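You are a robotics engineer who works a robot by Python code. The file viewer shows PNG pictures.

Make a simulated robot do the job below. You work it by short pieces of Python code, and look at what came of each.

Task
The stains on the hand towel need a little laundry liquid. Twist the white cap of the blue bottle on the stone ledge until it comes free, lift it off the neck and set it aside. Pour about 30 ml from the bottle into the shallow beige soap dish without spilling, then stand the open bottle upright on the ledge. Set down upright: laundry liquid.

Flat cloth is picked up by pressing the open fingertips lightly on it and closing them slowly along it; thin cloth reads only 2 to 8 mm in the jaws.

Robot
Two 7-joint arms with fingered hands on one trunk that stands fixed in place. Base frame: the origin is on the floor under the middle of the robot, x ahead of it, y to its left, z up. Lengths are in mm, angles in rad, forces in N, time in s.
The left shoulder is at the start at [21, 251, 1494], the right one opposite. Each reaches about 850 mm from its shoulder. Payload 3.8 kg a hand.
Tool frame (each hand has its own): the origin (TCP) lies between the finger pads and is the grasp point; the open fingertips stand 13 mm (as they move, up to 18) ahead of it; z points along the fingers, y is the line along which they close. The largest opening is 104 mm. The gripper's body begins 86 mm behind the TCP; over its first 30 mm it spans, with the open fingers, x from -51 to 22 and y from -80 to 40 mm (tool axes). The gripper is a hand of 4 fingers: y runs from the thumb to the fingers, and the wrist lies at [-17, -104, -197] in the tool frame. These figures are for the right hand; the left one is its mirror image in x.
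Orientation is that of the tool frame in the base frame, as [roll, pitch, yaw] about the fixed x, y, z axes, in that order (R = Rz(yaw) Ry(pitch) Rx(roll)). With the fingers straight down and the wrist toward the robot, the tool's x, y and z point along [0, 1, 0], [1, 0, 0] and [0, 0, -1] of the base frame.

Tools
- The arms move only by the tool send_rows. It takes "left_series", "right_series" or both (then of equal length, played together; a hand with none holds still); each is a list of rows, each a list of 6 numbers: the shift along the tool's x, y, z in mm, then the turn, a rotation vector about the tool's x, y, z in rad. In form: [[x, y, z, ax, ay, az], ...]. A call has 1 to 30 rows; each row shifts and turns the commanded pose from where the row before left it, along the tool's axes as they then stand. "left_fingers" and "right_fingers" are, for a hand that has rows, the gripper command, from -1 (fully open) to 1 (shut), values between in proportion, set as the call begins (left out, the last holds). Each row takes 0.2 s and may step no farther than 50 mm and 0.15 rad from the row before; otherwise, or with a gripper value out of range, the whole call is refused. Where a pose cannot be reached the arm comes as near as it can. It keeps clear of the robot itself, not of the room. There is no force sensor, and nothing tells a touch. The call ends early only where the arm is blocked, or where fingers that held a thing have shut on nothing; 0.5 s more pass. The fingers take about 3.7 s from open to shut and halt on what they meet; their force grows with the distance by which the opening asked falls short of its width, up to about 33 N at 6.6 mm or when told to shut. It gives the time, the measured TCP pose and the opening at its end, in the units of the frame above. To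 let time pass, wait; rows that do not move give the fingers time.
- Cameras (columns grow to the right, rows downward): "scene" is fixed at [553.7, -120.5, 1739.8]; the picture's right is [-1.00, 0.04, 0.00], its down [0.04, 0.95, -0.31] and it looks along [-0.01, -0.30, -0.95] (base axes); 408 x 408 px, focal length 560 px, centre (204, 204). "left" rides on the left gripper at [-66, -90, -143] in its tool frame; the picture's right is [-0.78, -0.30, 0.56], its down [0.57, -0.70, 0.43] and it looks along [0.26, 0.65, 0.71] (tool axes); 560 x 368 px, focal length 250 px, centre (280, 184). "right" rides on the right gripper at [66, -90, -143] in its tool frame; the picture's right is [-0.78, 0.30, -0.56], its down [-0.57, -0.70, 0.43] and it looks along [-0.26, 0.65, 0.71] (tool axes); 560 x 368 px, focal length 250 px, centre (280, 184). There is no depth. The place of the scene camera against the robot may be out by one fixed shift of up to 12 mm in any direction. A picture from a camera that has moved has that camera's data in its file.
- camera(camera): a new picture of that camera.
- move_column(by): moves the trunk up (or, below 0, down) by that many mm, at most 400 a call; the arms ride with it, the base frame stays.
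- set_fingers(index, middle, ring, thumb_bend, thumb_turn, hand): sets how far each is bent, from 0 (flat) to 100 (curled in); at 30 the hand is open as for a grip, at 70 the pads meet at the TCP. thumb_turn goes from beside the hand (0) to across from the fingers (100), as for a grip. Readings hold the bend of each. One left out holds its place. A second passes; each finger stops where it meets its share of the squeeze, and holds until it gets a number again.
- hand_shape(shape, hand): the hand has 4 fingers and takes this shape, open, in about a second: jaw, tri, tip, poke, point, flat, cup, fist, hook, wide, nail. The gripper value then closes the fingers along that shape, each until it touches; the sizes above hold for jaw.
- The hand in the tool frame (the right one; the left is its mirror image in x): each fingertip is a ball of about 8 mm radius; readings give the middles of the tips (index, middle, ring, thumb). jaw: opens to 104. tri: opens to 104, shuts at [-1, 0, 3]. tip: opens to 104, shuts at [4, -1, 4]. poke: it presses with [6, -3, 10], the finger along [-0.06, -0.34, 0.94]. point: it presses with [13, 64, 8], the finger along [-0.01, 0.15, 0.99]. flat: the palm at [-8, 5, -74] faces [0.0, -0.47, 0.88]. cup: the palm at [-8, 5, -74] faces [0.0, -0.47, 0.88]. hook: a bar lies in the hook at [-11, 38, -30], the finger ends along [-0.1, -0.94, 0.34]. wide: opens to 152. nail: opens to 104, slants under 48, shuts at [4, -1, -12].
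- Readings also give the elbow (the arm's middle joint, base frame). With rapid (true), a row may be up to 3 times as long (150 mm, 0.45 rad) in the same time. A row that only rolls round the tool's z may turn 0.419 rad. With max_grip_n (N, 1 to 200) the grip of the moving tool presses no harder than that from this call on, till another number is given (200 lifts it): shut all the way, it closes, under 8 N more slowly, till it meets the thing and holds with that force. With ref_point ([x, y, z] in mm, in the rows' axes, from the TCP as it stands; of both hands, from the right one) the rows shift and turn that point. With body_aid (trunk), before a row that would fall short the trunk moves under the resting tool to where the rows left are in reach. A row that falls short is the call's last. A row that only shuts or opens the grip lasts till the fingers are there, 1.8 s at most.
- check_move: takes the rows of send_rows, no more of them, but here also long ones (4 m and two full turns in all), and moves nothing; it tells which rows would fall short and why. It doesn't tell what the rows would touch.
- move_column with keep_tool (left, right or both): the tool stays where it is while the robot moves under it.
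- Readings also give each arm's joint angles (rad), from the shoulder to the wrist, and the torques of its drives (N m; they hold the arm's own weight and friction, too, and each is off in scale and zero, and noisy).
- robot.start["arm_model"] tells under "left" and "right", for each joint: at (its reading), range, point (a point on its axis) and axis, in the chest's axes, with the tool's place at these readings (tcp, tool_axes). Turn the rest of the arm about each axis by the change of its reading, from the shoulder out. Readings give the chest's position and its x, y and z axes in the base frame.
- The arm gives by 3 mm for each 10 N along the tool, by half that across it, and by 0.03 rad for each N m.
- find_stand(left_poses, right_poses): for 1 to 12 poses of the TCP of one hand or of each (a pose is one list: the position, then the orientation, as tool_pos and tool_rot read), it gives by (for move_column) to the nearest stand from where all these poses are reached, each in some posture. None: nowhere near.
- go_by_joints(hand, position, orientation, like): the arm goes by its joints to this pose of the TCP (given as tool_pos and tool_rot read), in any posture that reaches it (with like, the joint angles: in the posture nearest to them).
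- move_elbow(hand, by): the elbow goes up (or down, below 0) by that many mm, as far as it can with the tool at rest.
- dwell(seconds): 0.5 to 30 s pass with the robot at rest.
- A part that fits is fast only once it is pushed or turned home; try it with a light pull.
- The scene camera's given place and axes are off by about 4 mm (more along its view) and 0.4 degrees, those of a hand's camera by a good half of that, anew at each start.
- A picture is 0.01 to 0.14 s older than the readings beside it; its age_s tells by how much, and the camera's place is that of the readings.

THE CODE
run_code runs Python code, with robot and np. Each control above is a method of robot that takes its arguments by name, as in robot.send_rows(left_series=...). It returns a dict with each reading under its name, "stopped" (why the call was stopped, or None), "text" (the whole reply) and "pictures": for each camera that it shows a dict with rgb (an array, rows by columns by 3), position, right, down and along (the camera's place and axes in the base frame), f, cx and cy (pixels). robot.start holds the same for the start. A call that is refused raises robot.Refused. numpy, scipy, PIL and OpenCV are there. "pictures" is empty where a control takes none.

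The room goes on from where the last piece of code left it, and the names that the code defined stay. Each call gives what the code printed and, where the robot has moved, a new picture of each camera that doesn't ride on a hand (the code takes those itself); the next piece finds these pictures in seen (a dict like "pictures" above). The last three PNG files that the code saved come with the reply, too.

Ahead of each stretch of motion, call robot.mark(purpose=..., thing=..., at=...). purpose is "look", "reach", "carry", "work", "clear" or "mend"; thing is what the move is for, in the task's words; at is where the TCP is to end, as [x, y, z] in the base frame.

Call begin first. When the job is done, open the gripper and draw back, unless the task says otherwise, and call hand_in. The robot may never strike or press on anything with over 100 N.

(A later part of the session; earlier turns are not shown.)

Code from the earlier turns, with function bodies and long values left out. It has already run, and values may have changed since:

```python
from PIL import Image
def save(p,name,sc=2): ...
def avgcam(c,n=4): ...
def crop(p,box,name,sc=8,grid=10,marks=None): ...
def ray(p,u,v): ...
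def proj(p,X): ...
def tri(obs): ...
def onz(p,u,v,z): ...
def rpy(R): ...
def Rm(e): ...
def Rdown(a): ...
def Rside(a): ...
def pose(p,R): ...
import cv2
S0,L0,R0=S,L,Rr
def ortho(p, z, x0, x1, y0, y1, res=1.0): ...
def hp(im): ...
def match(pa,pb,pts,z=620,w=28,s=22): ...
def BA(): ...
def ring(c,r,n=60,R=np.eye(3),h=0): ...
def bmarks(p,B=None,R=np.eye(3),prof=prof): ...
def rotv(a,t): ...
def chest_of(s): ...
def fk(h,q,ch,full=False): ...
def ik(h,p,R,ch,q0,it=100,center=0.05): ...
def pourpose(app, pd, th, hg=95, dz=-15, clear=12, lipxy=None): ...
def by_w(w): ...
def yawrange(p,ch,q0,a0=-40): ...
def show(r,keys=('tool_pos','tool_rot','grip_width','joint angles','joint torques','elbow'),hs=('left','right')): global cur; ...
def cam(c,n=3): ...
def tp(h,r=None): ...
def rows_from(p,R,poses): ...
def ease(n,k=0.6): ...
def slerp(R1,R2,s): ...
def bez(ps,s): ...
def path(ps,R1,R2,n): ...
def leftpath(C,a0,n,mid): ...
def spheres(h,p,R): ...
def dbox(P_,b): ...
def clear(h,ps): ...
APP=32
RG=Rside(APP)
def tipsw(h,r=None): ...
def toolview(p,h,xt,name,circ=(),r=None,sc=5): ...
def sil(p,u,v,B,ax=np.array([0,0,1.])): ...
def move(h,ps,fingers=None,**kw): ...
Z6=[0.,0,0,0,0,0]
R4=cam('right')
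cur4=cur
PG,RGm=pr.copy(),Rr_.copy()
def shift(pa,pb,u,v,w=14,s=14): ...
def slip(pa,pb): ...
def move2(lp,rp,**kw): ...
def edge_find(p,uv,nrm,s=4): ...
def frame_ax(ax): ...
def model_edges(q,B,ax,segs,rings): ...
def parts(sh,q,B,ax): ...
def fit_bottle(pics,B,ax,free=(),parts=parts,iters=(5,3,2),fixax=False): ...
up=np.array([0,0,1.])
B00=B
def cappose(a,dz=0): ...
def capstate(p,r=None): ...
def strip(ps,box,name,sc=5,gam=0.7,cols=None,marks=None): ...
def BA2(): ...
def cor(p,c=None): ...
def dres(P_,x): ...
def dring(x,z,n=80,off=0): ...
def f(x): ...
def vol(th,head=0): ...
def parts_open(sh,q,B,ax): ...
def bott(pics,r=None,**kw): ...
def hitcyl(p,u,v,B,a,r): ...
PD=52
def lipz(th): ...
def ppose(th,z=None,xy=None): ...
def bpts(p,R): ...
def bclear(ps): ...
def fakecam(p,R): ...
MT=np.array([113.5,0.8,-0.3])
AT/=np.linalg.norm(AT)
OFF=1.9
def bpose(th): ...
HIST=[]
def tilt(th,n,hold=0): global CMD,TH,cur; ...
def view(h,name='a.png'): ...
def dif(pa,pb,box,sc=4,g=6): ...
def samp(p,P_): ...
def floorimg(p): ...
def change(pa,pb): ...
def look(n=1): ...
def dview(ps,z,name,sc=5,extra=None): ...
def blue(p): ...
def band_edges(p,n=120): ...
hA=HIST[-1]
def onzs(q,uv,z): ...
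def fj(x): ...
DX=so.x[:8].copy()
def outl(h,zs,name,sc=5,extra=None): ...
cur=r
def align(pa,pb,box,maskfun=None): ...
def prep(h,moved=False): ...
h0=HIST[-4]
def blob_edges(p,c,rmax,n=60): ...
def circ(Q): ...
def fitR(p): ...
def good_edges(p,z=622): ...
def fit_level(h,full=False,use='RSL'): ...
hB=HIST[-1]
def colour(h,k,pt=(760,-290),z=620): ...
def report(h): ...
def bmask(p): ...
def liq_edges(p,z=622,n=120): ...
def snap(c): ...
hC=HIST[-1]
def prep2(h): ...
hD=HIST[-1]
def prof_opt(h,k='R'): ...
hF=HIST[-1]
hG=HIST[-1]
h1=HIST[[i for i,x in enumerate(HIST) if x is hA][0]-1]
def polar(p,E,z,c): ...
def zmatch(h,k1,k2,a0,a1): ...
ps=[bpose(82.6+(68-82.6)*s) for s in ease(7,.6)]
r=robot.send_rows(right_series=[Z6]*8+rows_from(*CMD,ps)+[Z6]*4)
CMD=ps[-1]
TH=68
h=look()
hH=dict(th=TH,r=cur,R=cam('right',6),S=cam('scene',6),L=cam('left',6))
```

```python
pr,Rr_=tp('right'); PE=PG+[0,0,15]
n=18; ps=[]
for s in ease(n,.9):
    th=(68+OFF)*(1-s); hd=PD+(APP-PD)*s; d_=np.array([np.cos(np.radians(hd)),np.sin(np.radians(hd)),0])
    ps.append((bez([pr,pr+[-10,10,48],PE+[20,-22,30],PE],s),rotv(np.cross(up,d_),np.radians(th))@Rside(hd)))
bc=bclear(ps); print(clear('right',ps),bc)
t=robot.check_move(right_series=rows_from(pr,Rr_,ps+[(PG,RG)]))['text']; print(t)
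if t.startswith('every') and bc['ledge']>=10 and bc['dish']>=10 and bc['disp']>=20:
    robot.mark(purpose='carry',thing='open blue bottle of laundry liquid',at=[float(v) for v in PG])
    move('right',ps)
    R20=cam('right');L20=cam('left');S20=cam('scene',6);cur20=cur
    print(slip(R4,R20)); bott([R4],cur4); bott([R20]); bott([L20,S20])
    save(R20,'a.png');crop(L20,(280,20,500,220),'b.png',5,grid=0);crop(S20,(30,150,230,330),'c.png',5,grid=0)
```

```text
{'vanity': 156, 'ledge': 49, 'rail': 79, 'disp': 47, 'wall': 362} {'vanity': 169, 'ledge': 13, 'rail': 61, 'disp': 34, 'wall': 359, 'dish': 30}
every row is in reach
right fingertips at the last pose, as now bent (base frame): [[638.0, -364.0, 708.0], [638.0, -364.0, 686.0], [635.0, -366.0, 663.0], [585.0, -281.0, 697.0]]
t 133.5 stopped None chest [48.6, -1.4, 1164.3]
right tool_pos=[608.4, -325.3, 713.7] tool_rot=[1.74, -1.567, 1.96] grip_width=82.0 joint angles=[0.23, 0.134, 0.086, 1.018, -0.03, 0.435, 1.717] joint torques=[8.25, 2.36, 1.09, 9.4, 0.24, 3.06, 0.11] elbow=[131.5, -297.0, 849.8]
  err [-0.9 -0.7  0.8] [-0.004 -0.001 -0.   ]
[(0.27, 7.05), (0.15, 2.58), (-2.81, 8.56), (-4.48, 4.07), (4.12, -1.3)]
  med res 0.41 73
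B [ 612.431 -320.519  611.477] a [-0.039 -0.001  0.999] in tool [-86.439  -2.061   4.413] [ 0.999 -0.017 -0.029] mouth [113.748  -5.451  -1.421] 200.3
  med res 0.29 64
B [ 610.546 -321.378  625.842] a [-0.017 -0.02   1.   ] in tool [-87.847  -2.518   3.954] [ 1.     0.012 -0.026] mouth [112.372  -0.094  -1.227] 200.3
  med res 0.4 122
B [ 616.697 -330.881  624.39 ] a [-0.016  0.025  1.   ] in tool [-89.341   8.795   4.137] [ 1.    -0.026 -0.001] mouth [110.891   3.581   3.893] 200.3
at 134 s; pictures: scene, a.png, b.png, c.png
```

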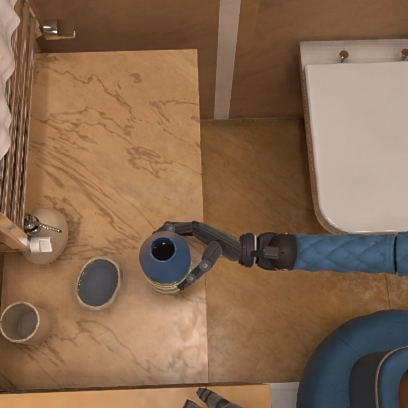

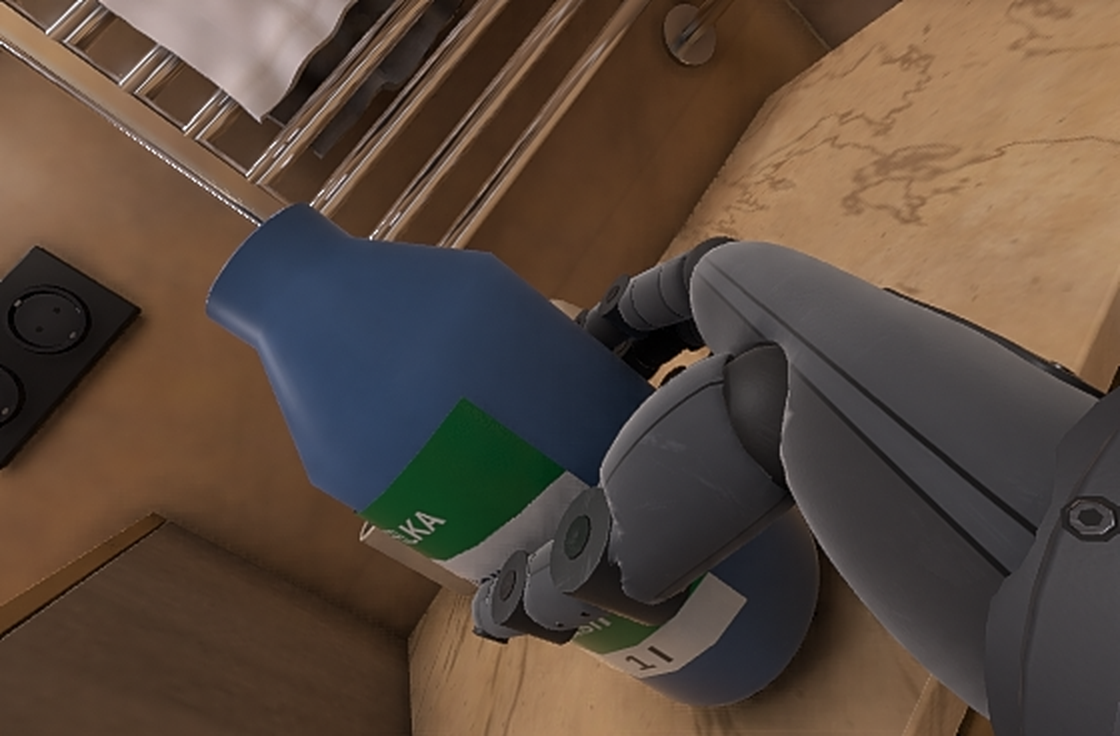

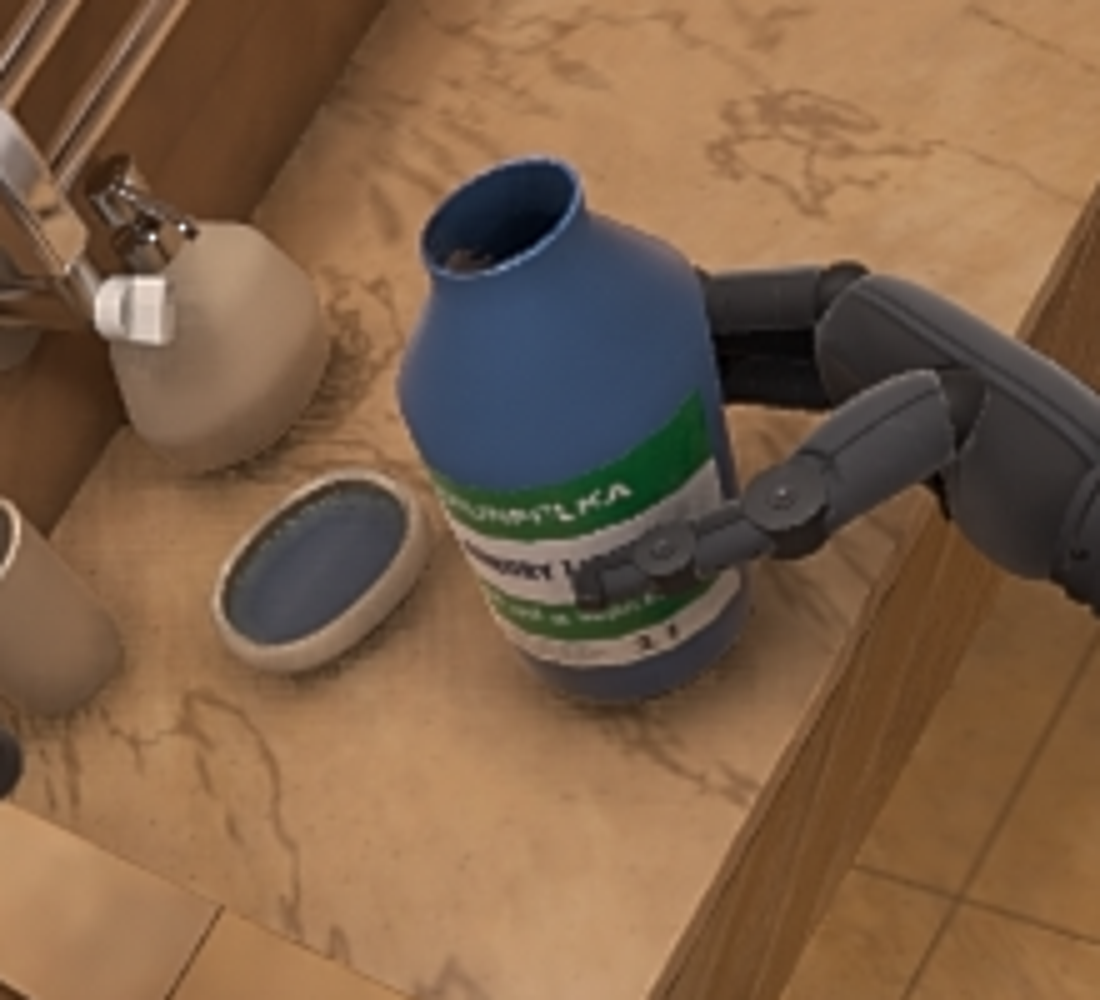

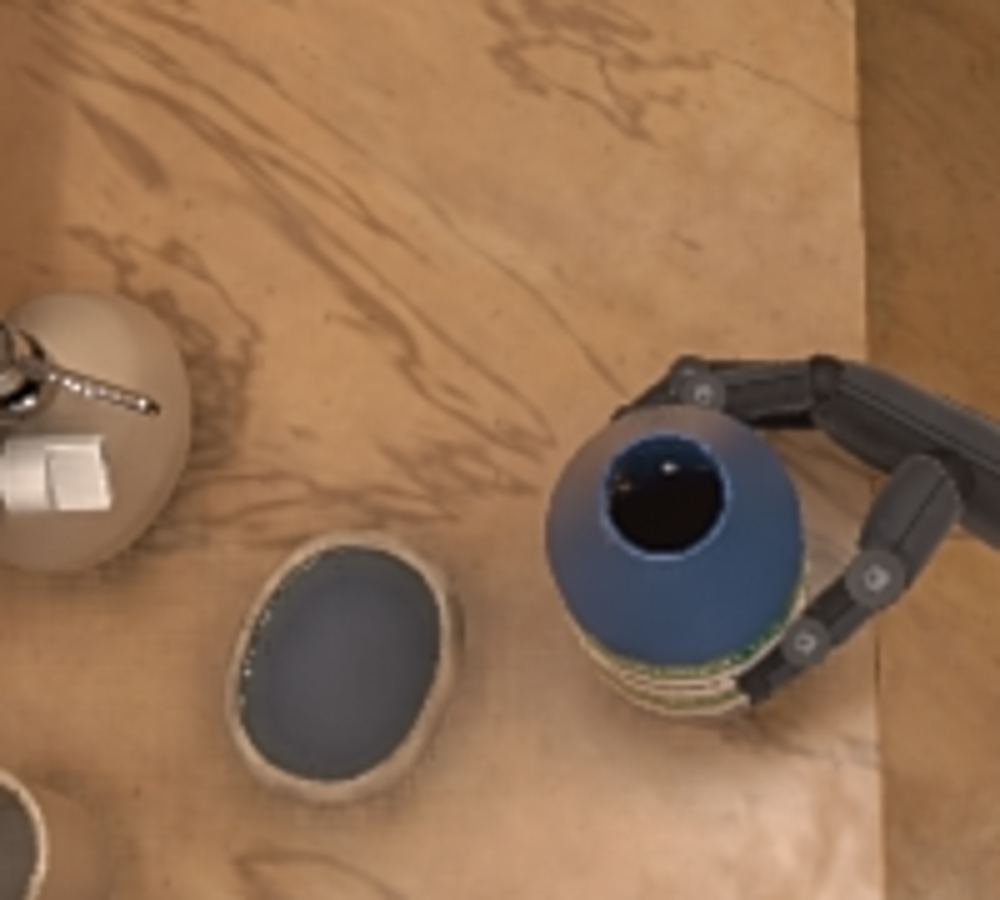

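```python
pr,Rr_=tp('right'); RF=rotv(np.cross(up,RG[:,2]),0.014)@RG; PF=pr+[1,1,-15]
move('right',path([pr,PF],Rr_,RF,5)); R21=cam('right'); print(slip(R20,R21)); bott([R21])
```

```text
t 135.0 stopped None chest [47.4, -0.7, 1164.0]
right tool_pos=[610.4, -323.8, 700.6] tool_rot=[2.761, -1.562, 0.94] grip_width=81.3 joint angles=[0.26, 0.131, 0.082, 0.935, -0.03, 0.48, 1.707] joint torques=[6.98, 1.77, 1.07, 5.68, 0.06, 1.27, 0.07] elbow=[138.5, -293.9, 852.8]
  err [1.  0.5 1.9] [ 0.    -0.007  0.001]
[(-0.48, 0.9), (-0.06, 1.1), (0.78, -0.3), (0.91, -0.07), (-1.13, 1.37)]
  med res 0.25 58
B [ 608.084 -320.532  614.049] a [-0.01  -0.008  1.   ] in tool [-86.536  -4.281   0.478] [ 1.     0.005 -0.021] mouth [113.718  -3.329  -3.681] 200.3
at 135 s; pictures: scene
```

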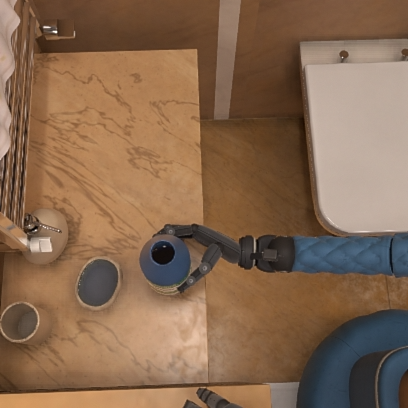

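```python
pr,Rr_=tp('right'); PB=pr-135*RG[:,2]+[0,0,25]
robot.mark(purpose='clear',thing='open blue bottle of laundry liquid',at=[float(v) for v in PB])
r=robot.send_rows(right_series=[Z6],right_fingers=-1); show(r,hs=('right',)); print(r['right_fingertips'])
if r['right_grip_width']>100:
    pr,Rr_=tp('right')
    move('right',path([pr,pr-80*RG[:,2],PB],Rr_,RG,8))
    R22=cam('right');L22=cam('left');S22=cam('scene',6)
    B,a,_,_=fit_bottle([cor(p) for p in (R22,L22,S22)],B00,up,parts=parts_open,iters=(6,3,2)); print(B,a)
    save(R22,'a.png');save(L22,'b.png')
    Image.fromarray(np.hstack([cv2.resize(S22['rgb'][40:400,0:230],None,fx=3,fy=3,interpolation=cv2.INTER_CUBIC),dif(S0,S22,(0,40,230,400),3,3)])).save('c.png')
```

```text
t 136.6 stopped None chest [47.6, -0.9, 1163.9]
right tool_pos=[609.5, -323.4, 697.2] tool_rot=[3.128, -1.558, 0.572] grip_width=103.7 joint angles=[0.262, 0.131, 0.082, 0.929, -0.03, 0.482, 1.707] joint torques=[6.89, 2.02, 0.84, 6.5, 0.02, 1.72, -0.09] elbow=[139.0, -295.1, 850.3]
[[11.8, 58.7, 2.9], [-11.3, 60.2, 4.7], [-35.4, 59.7, -0.1], [0.1, -60.3, 1.4]]
t 139.3 stopped None chest [47.4, -1.5, 1164.5]
right tool_pos=[496.3, -395.7, 725.1] tool_rot=[-0.771, -1.567, -1.812] grip_width=103.7 joint angles=[-0.122, 0.291, 0.131, 1.339, 0.059, 0.438, 1.833] joint torques=[3.34, 4.61, 2.55, 6.3, 0.03, 1.73, -0.13] elbow=[19.3, -344.8, 858.7]
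  err [ 0.386 -0.361 -0.5  ] [ 0.004 -0.001  0.   ]
  med res 0.45 191
[ 612.151 -320.185  615.043] [-0.007  0.009  1.   ]
at 139 s; pictures: scene, a.png, b.png, c.png
```

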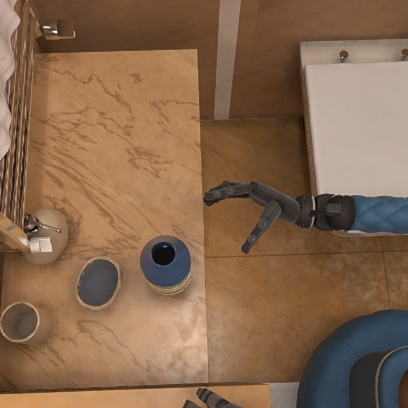

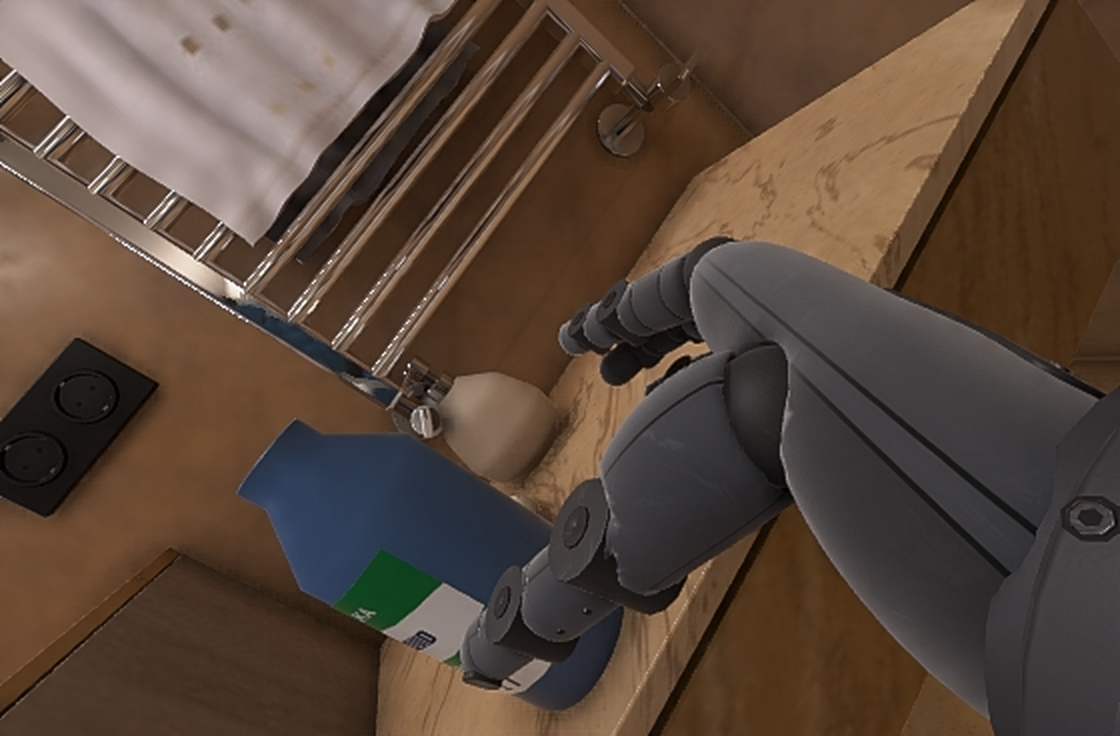

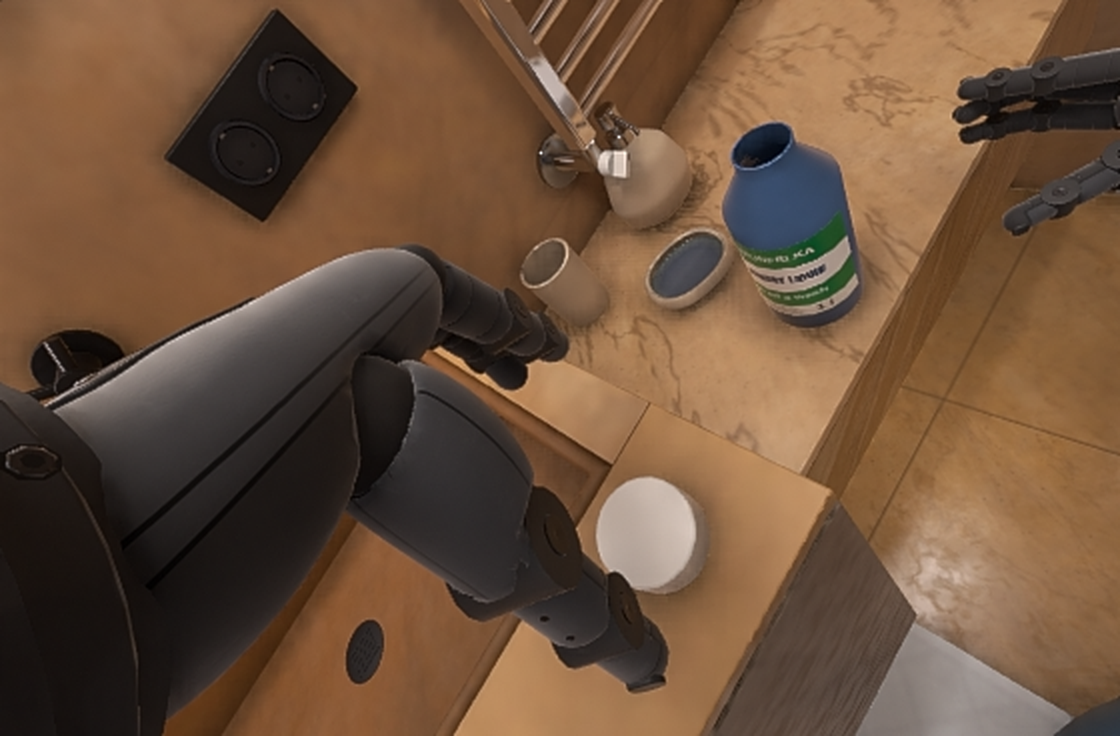

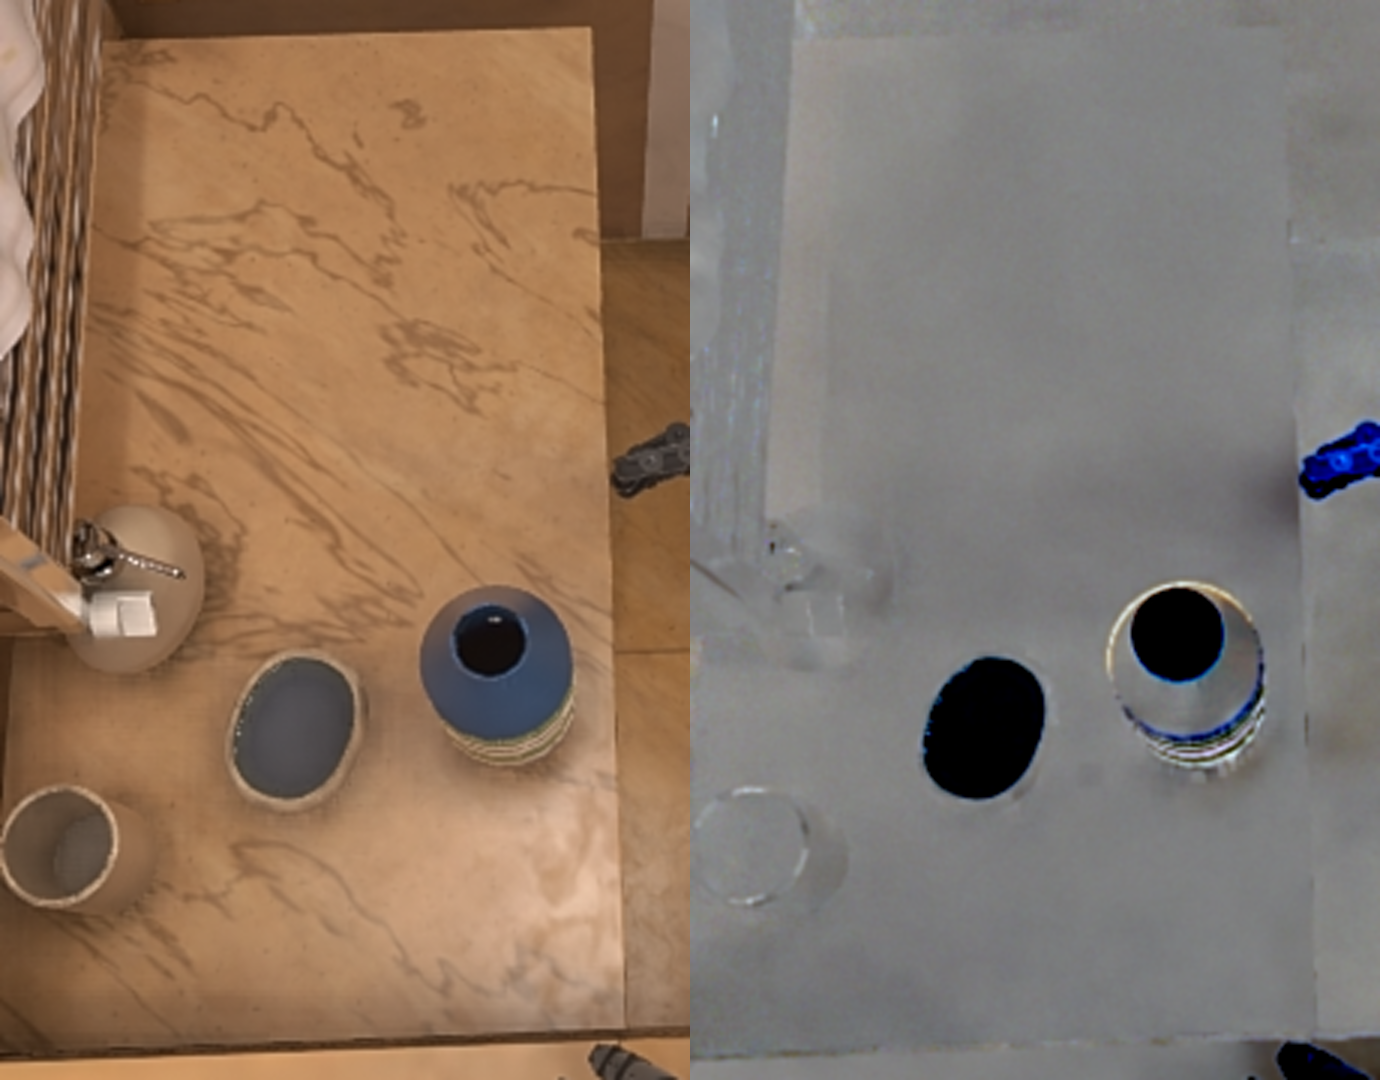

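```python
pl,Rl=tp('left'); PL=np.array([440,0,990.]); ps=path([pl,PL],Rl,Rl,6)
t=robot.check_move(left_series=rows_from(pl,Rl,ps))['text']; print(t)
if t.startswith('every'):
    robot.mark(purpose='clear',thing='white cap',at=[float(v) for v in PL])
    move('left',ps); save(cam('left'),'a.png')
```

```text
every row is in reach
left fingertips at the last pose, as now bent (base frame): [[481.0, -39.0, 987.0], [495.0, -20.0, 986.0], [447.0, 29.0, 1044.0], [386.0, 30.0, 989.0]]
t 140.9 stopped None chest [47.0, -1.4, 1163.6]
left tool_pos=[437.6, 0.3, 989.5] tool_rot=[3.141, -0.003, 1.049] grip_width=102.9 joint angles=[1.929, 0.445, -1.717, 2.171, 1.087, -1.215, 1.346] joint torques=[14.01, -0.52, 7.39, -1.3, -0.6, 0.13, 0.02] elbow=[356.6, 364.9, 1230.5]
  err [-2.4  0.3 -0.5] [-0.001 -0.001 -0.   ]
at 141 s; pictures: scene, a.png
```

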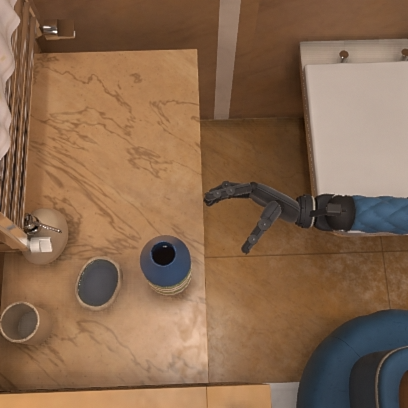

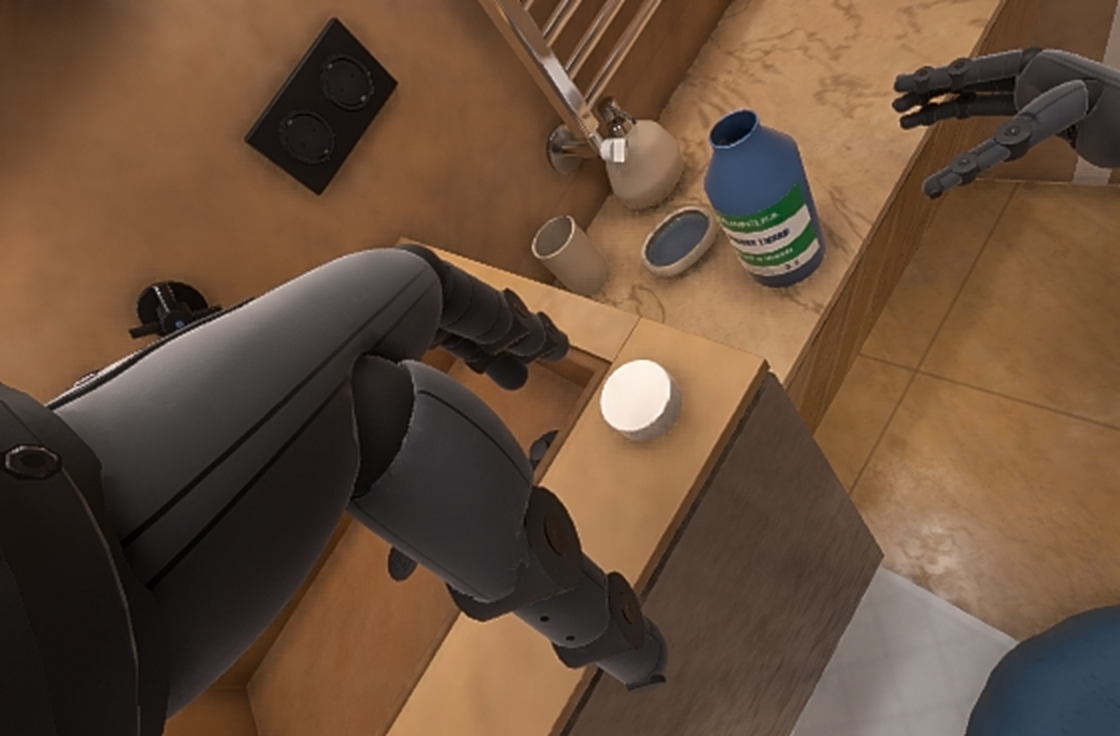

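Request:
hand_in()

```text
Handed in.
```

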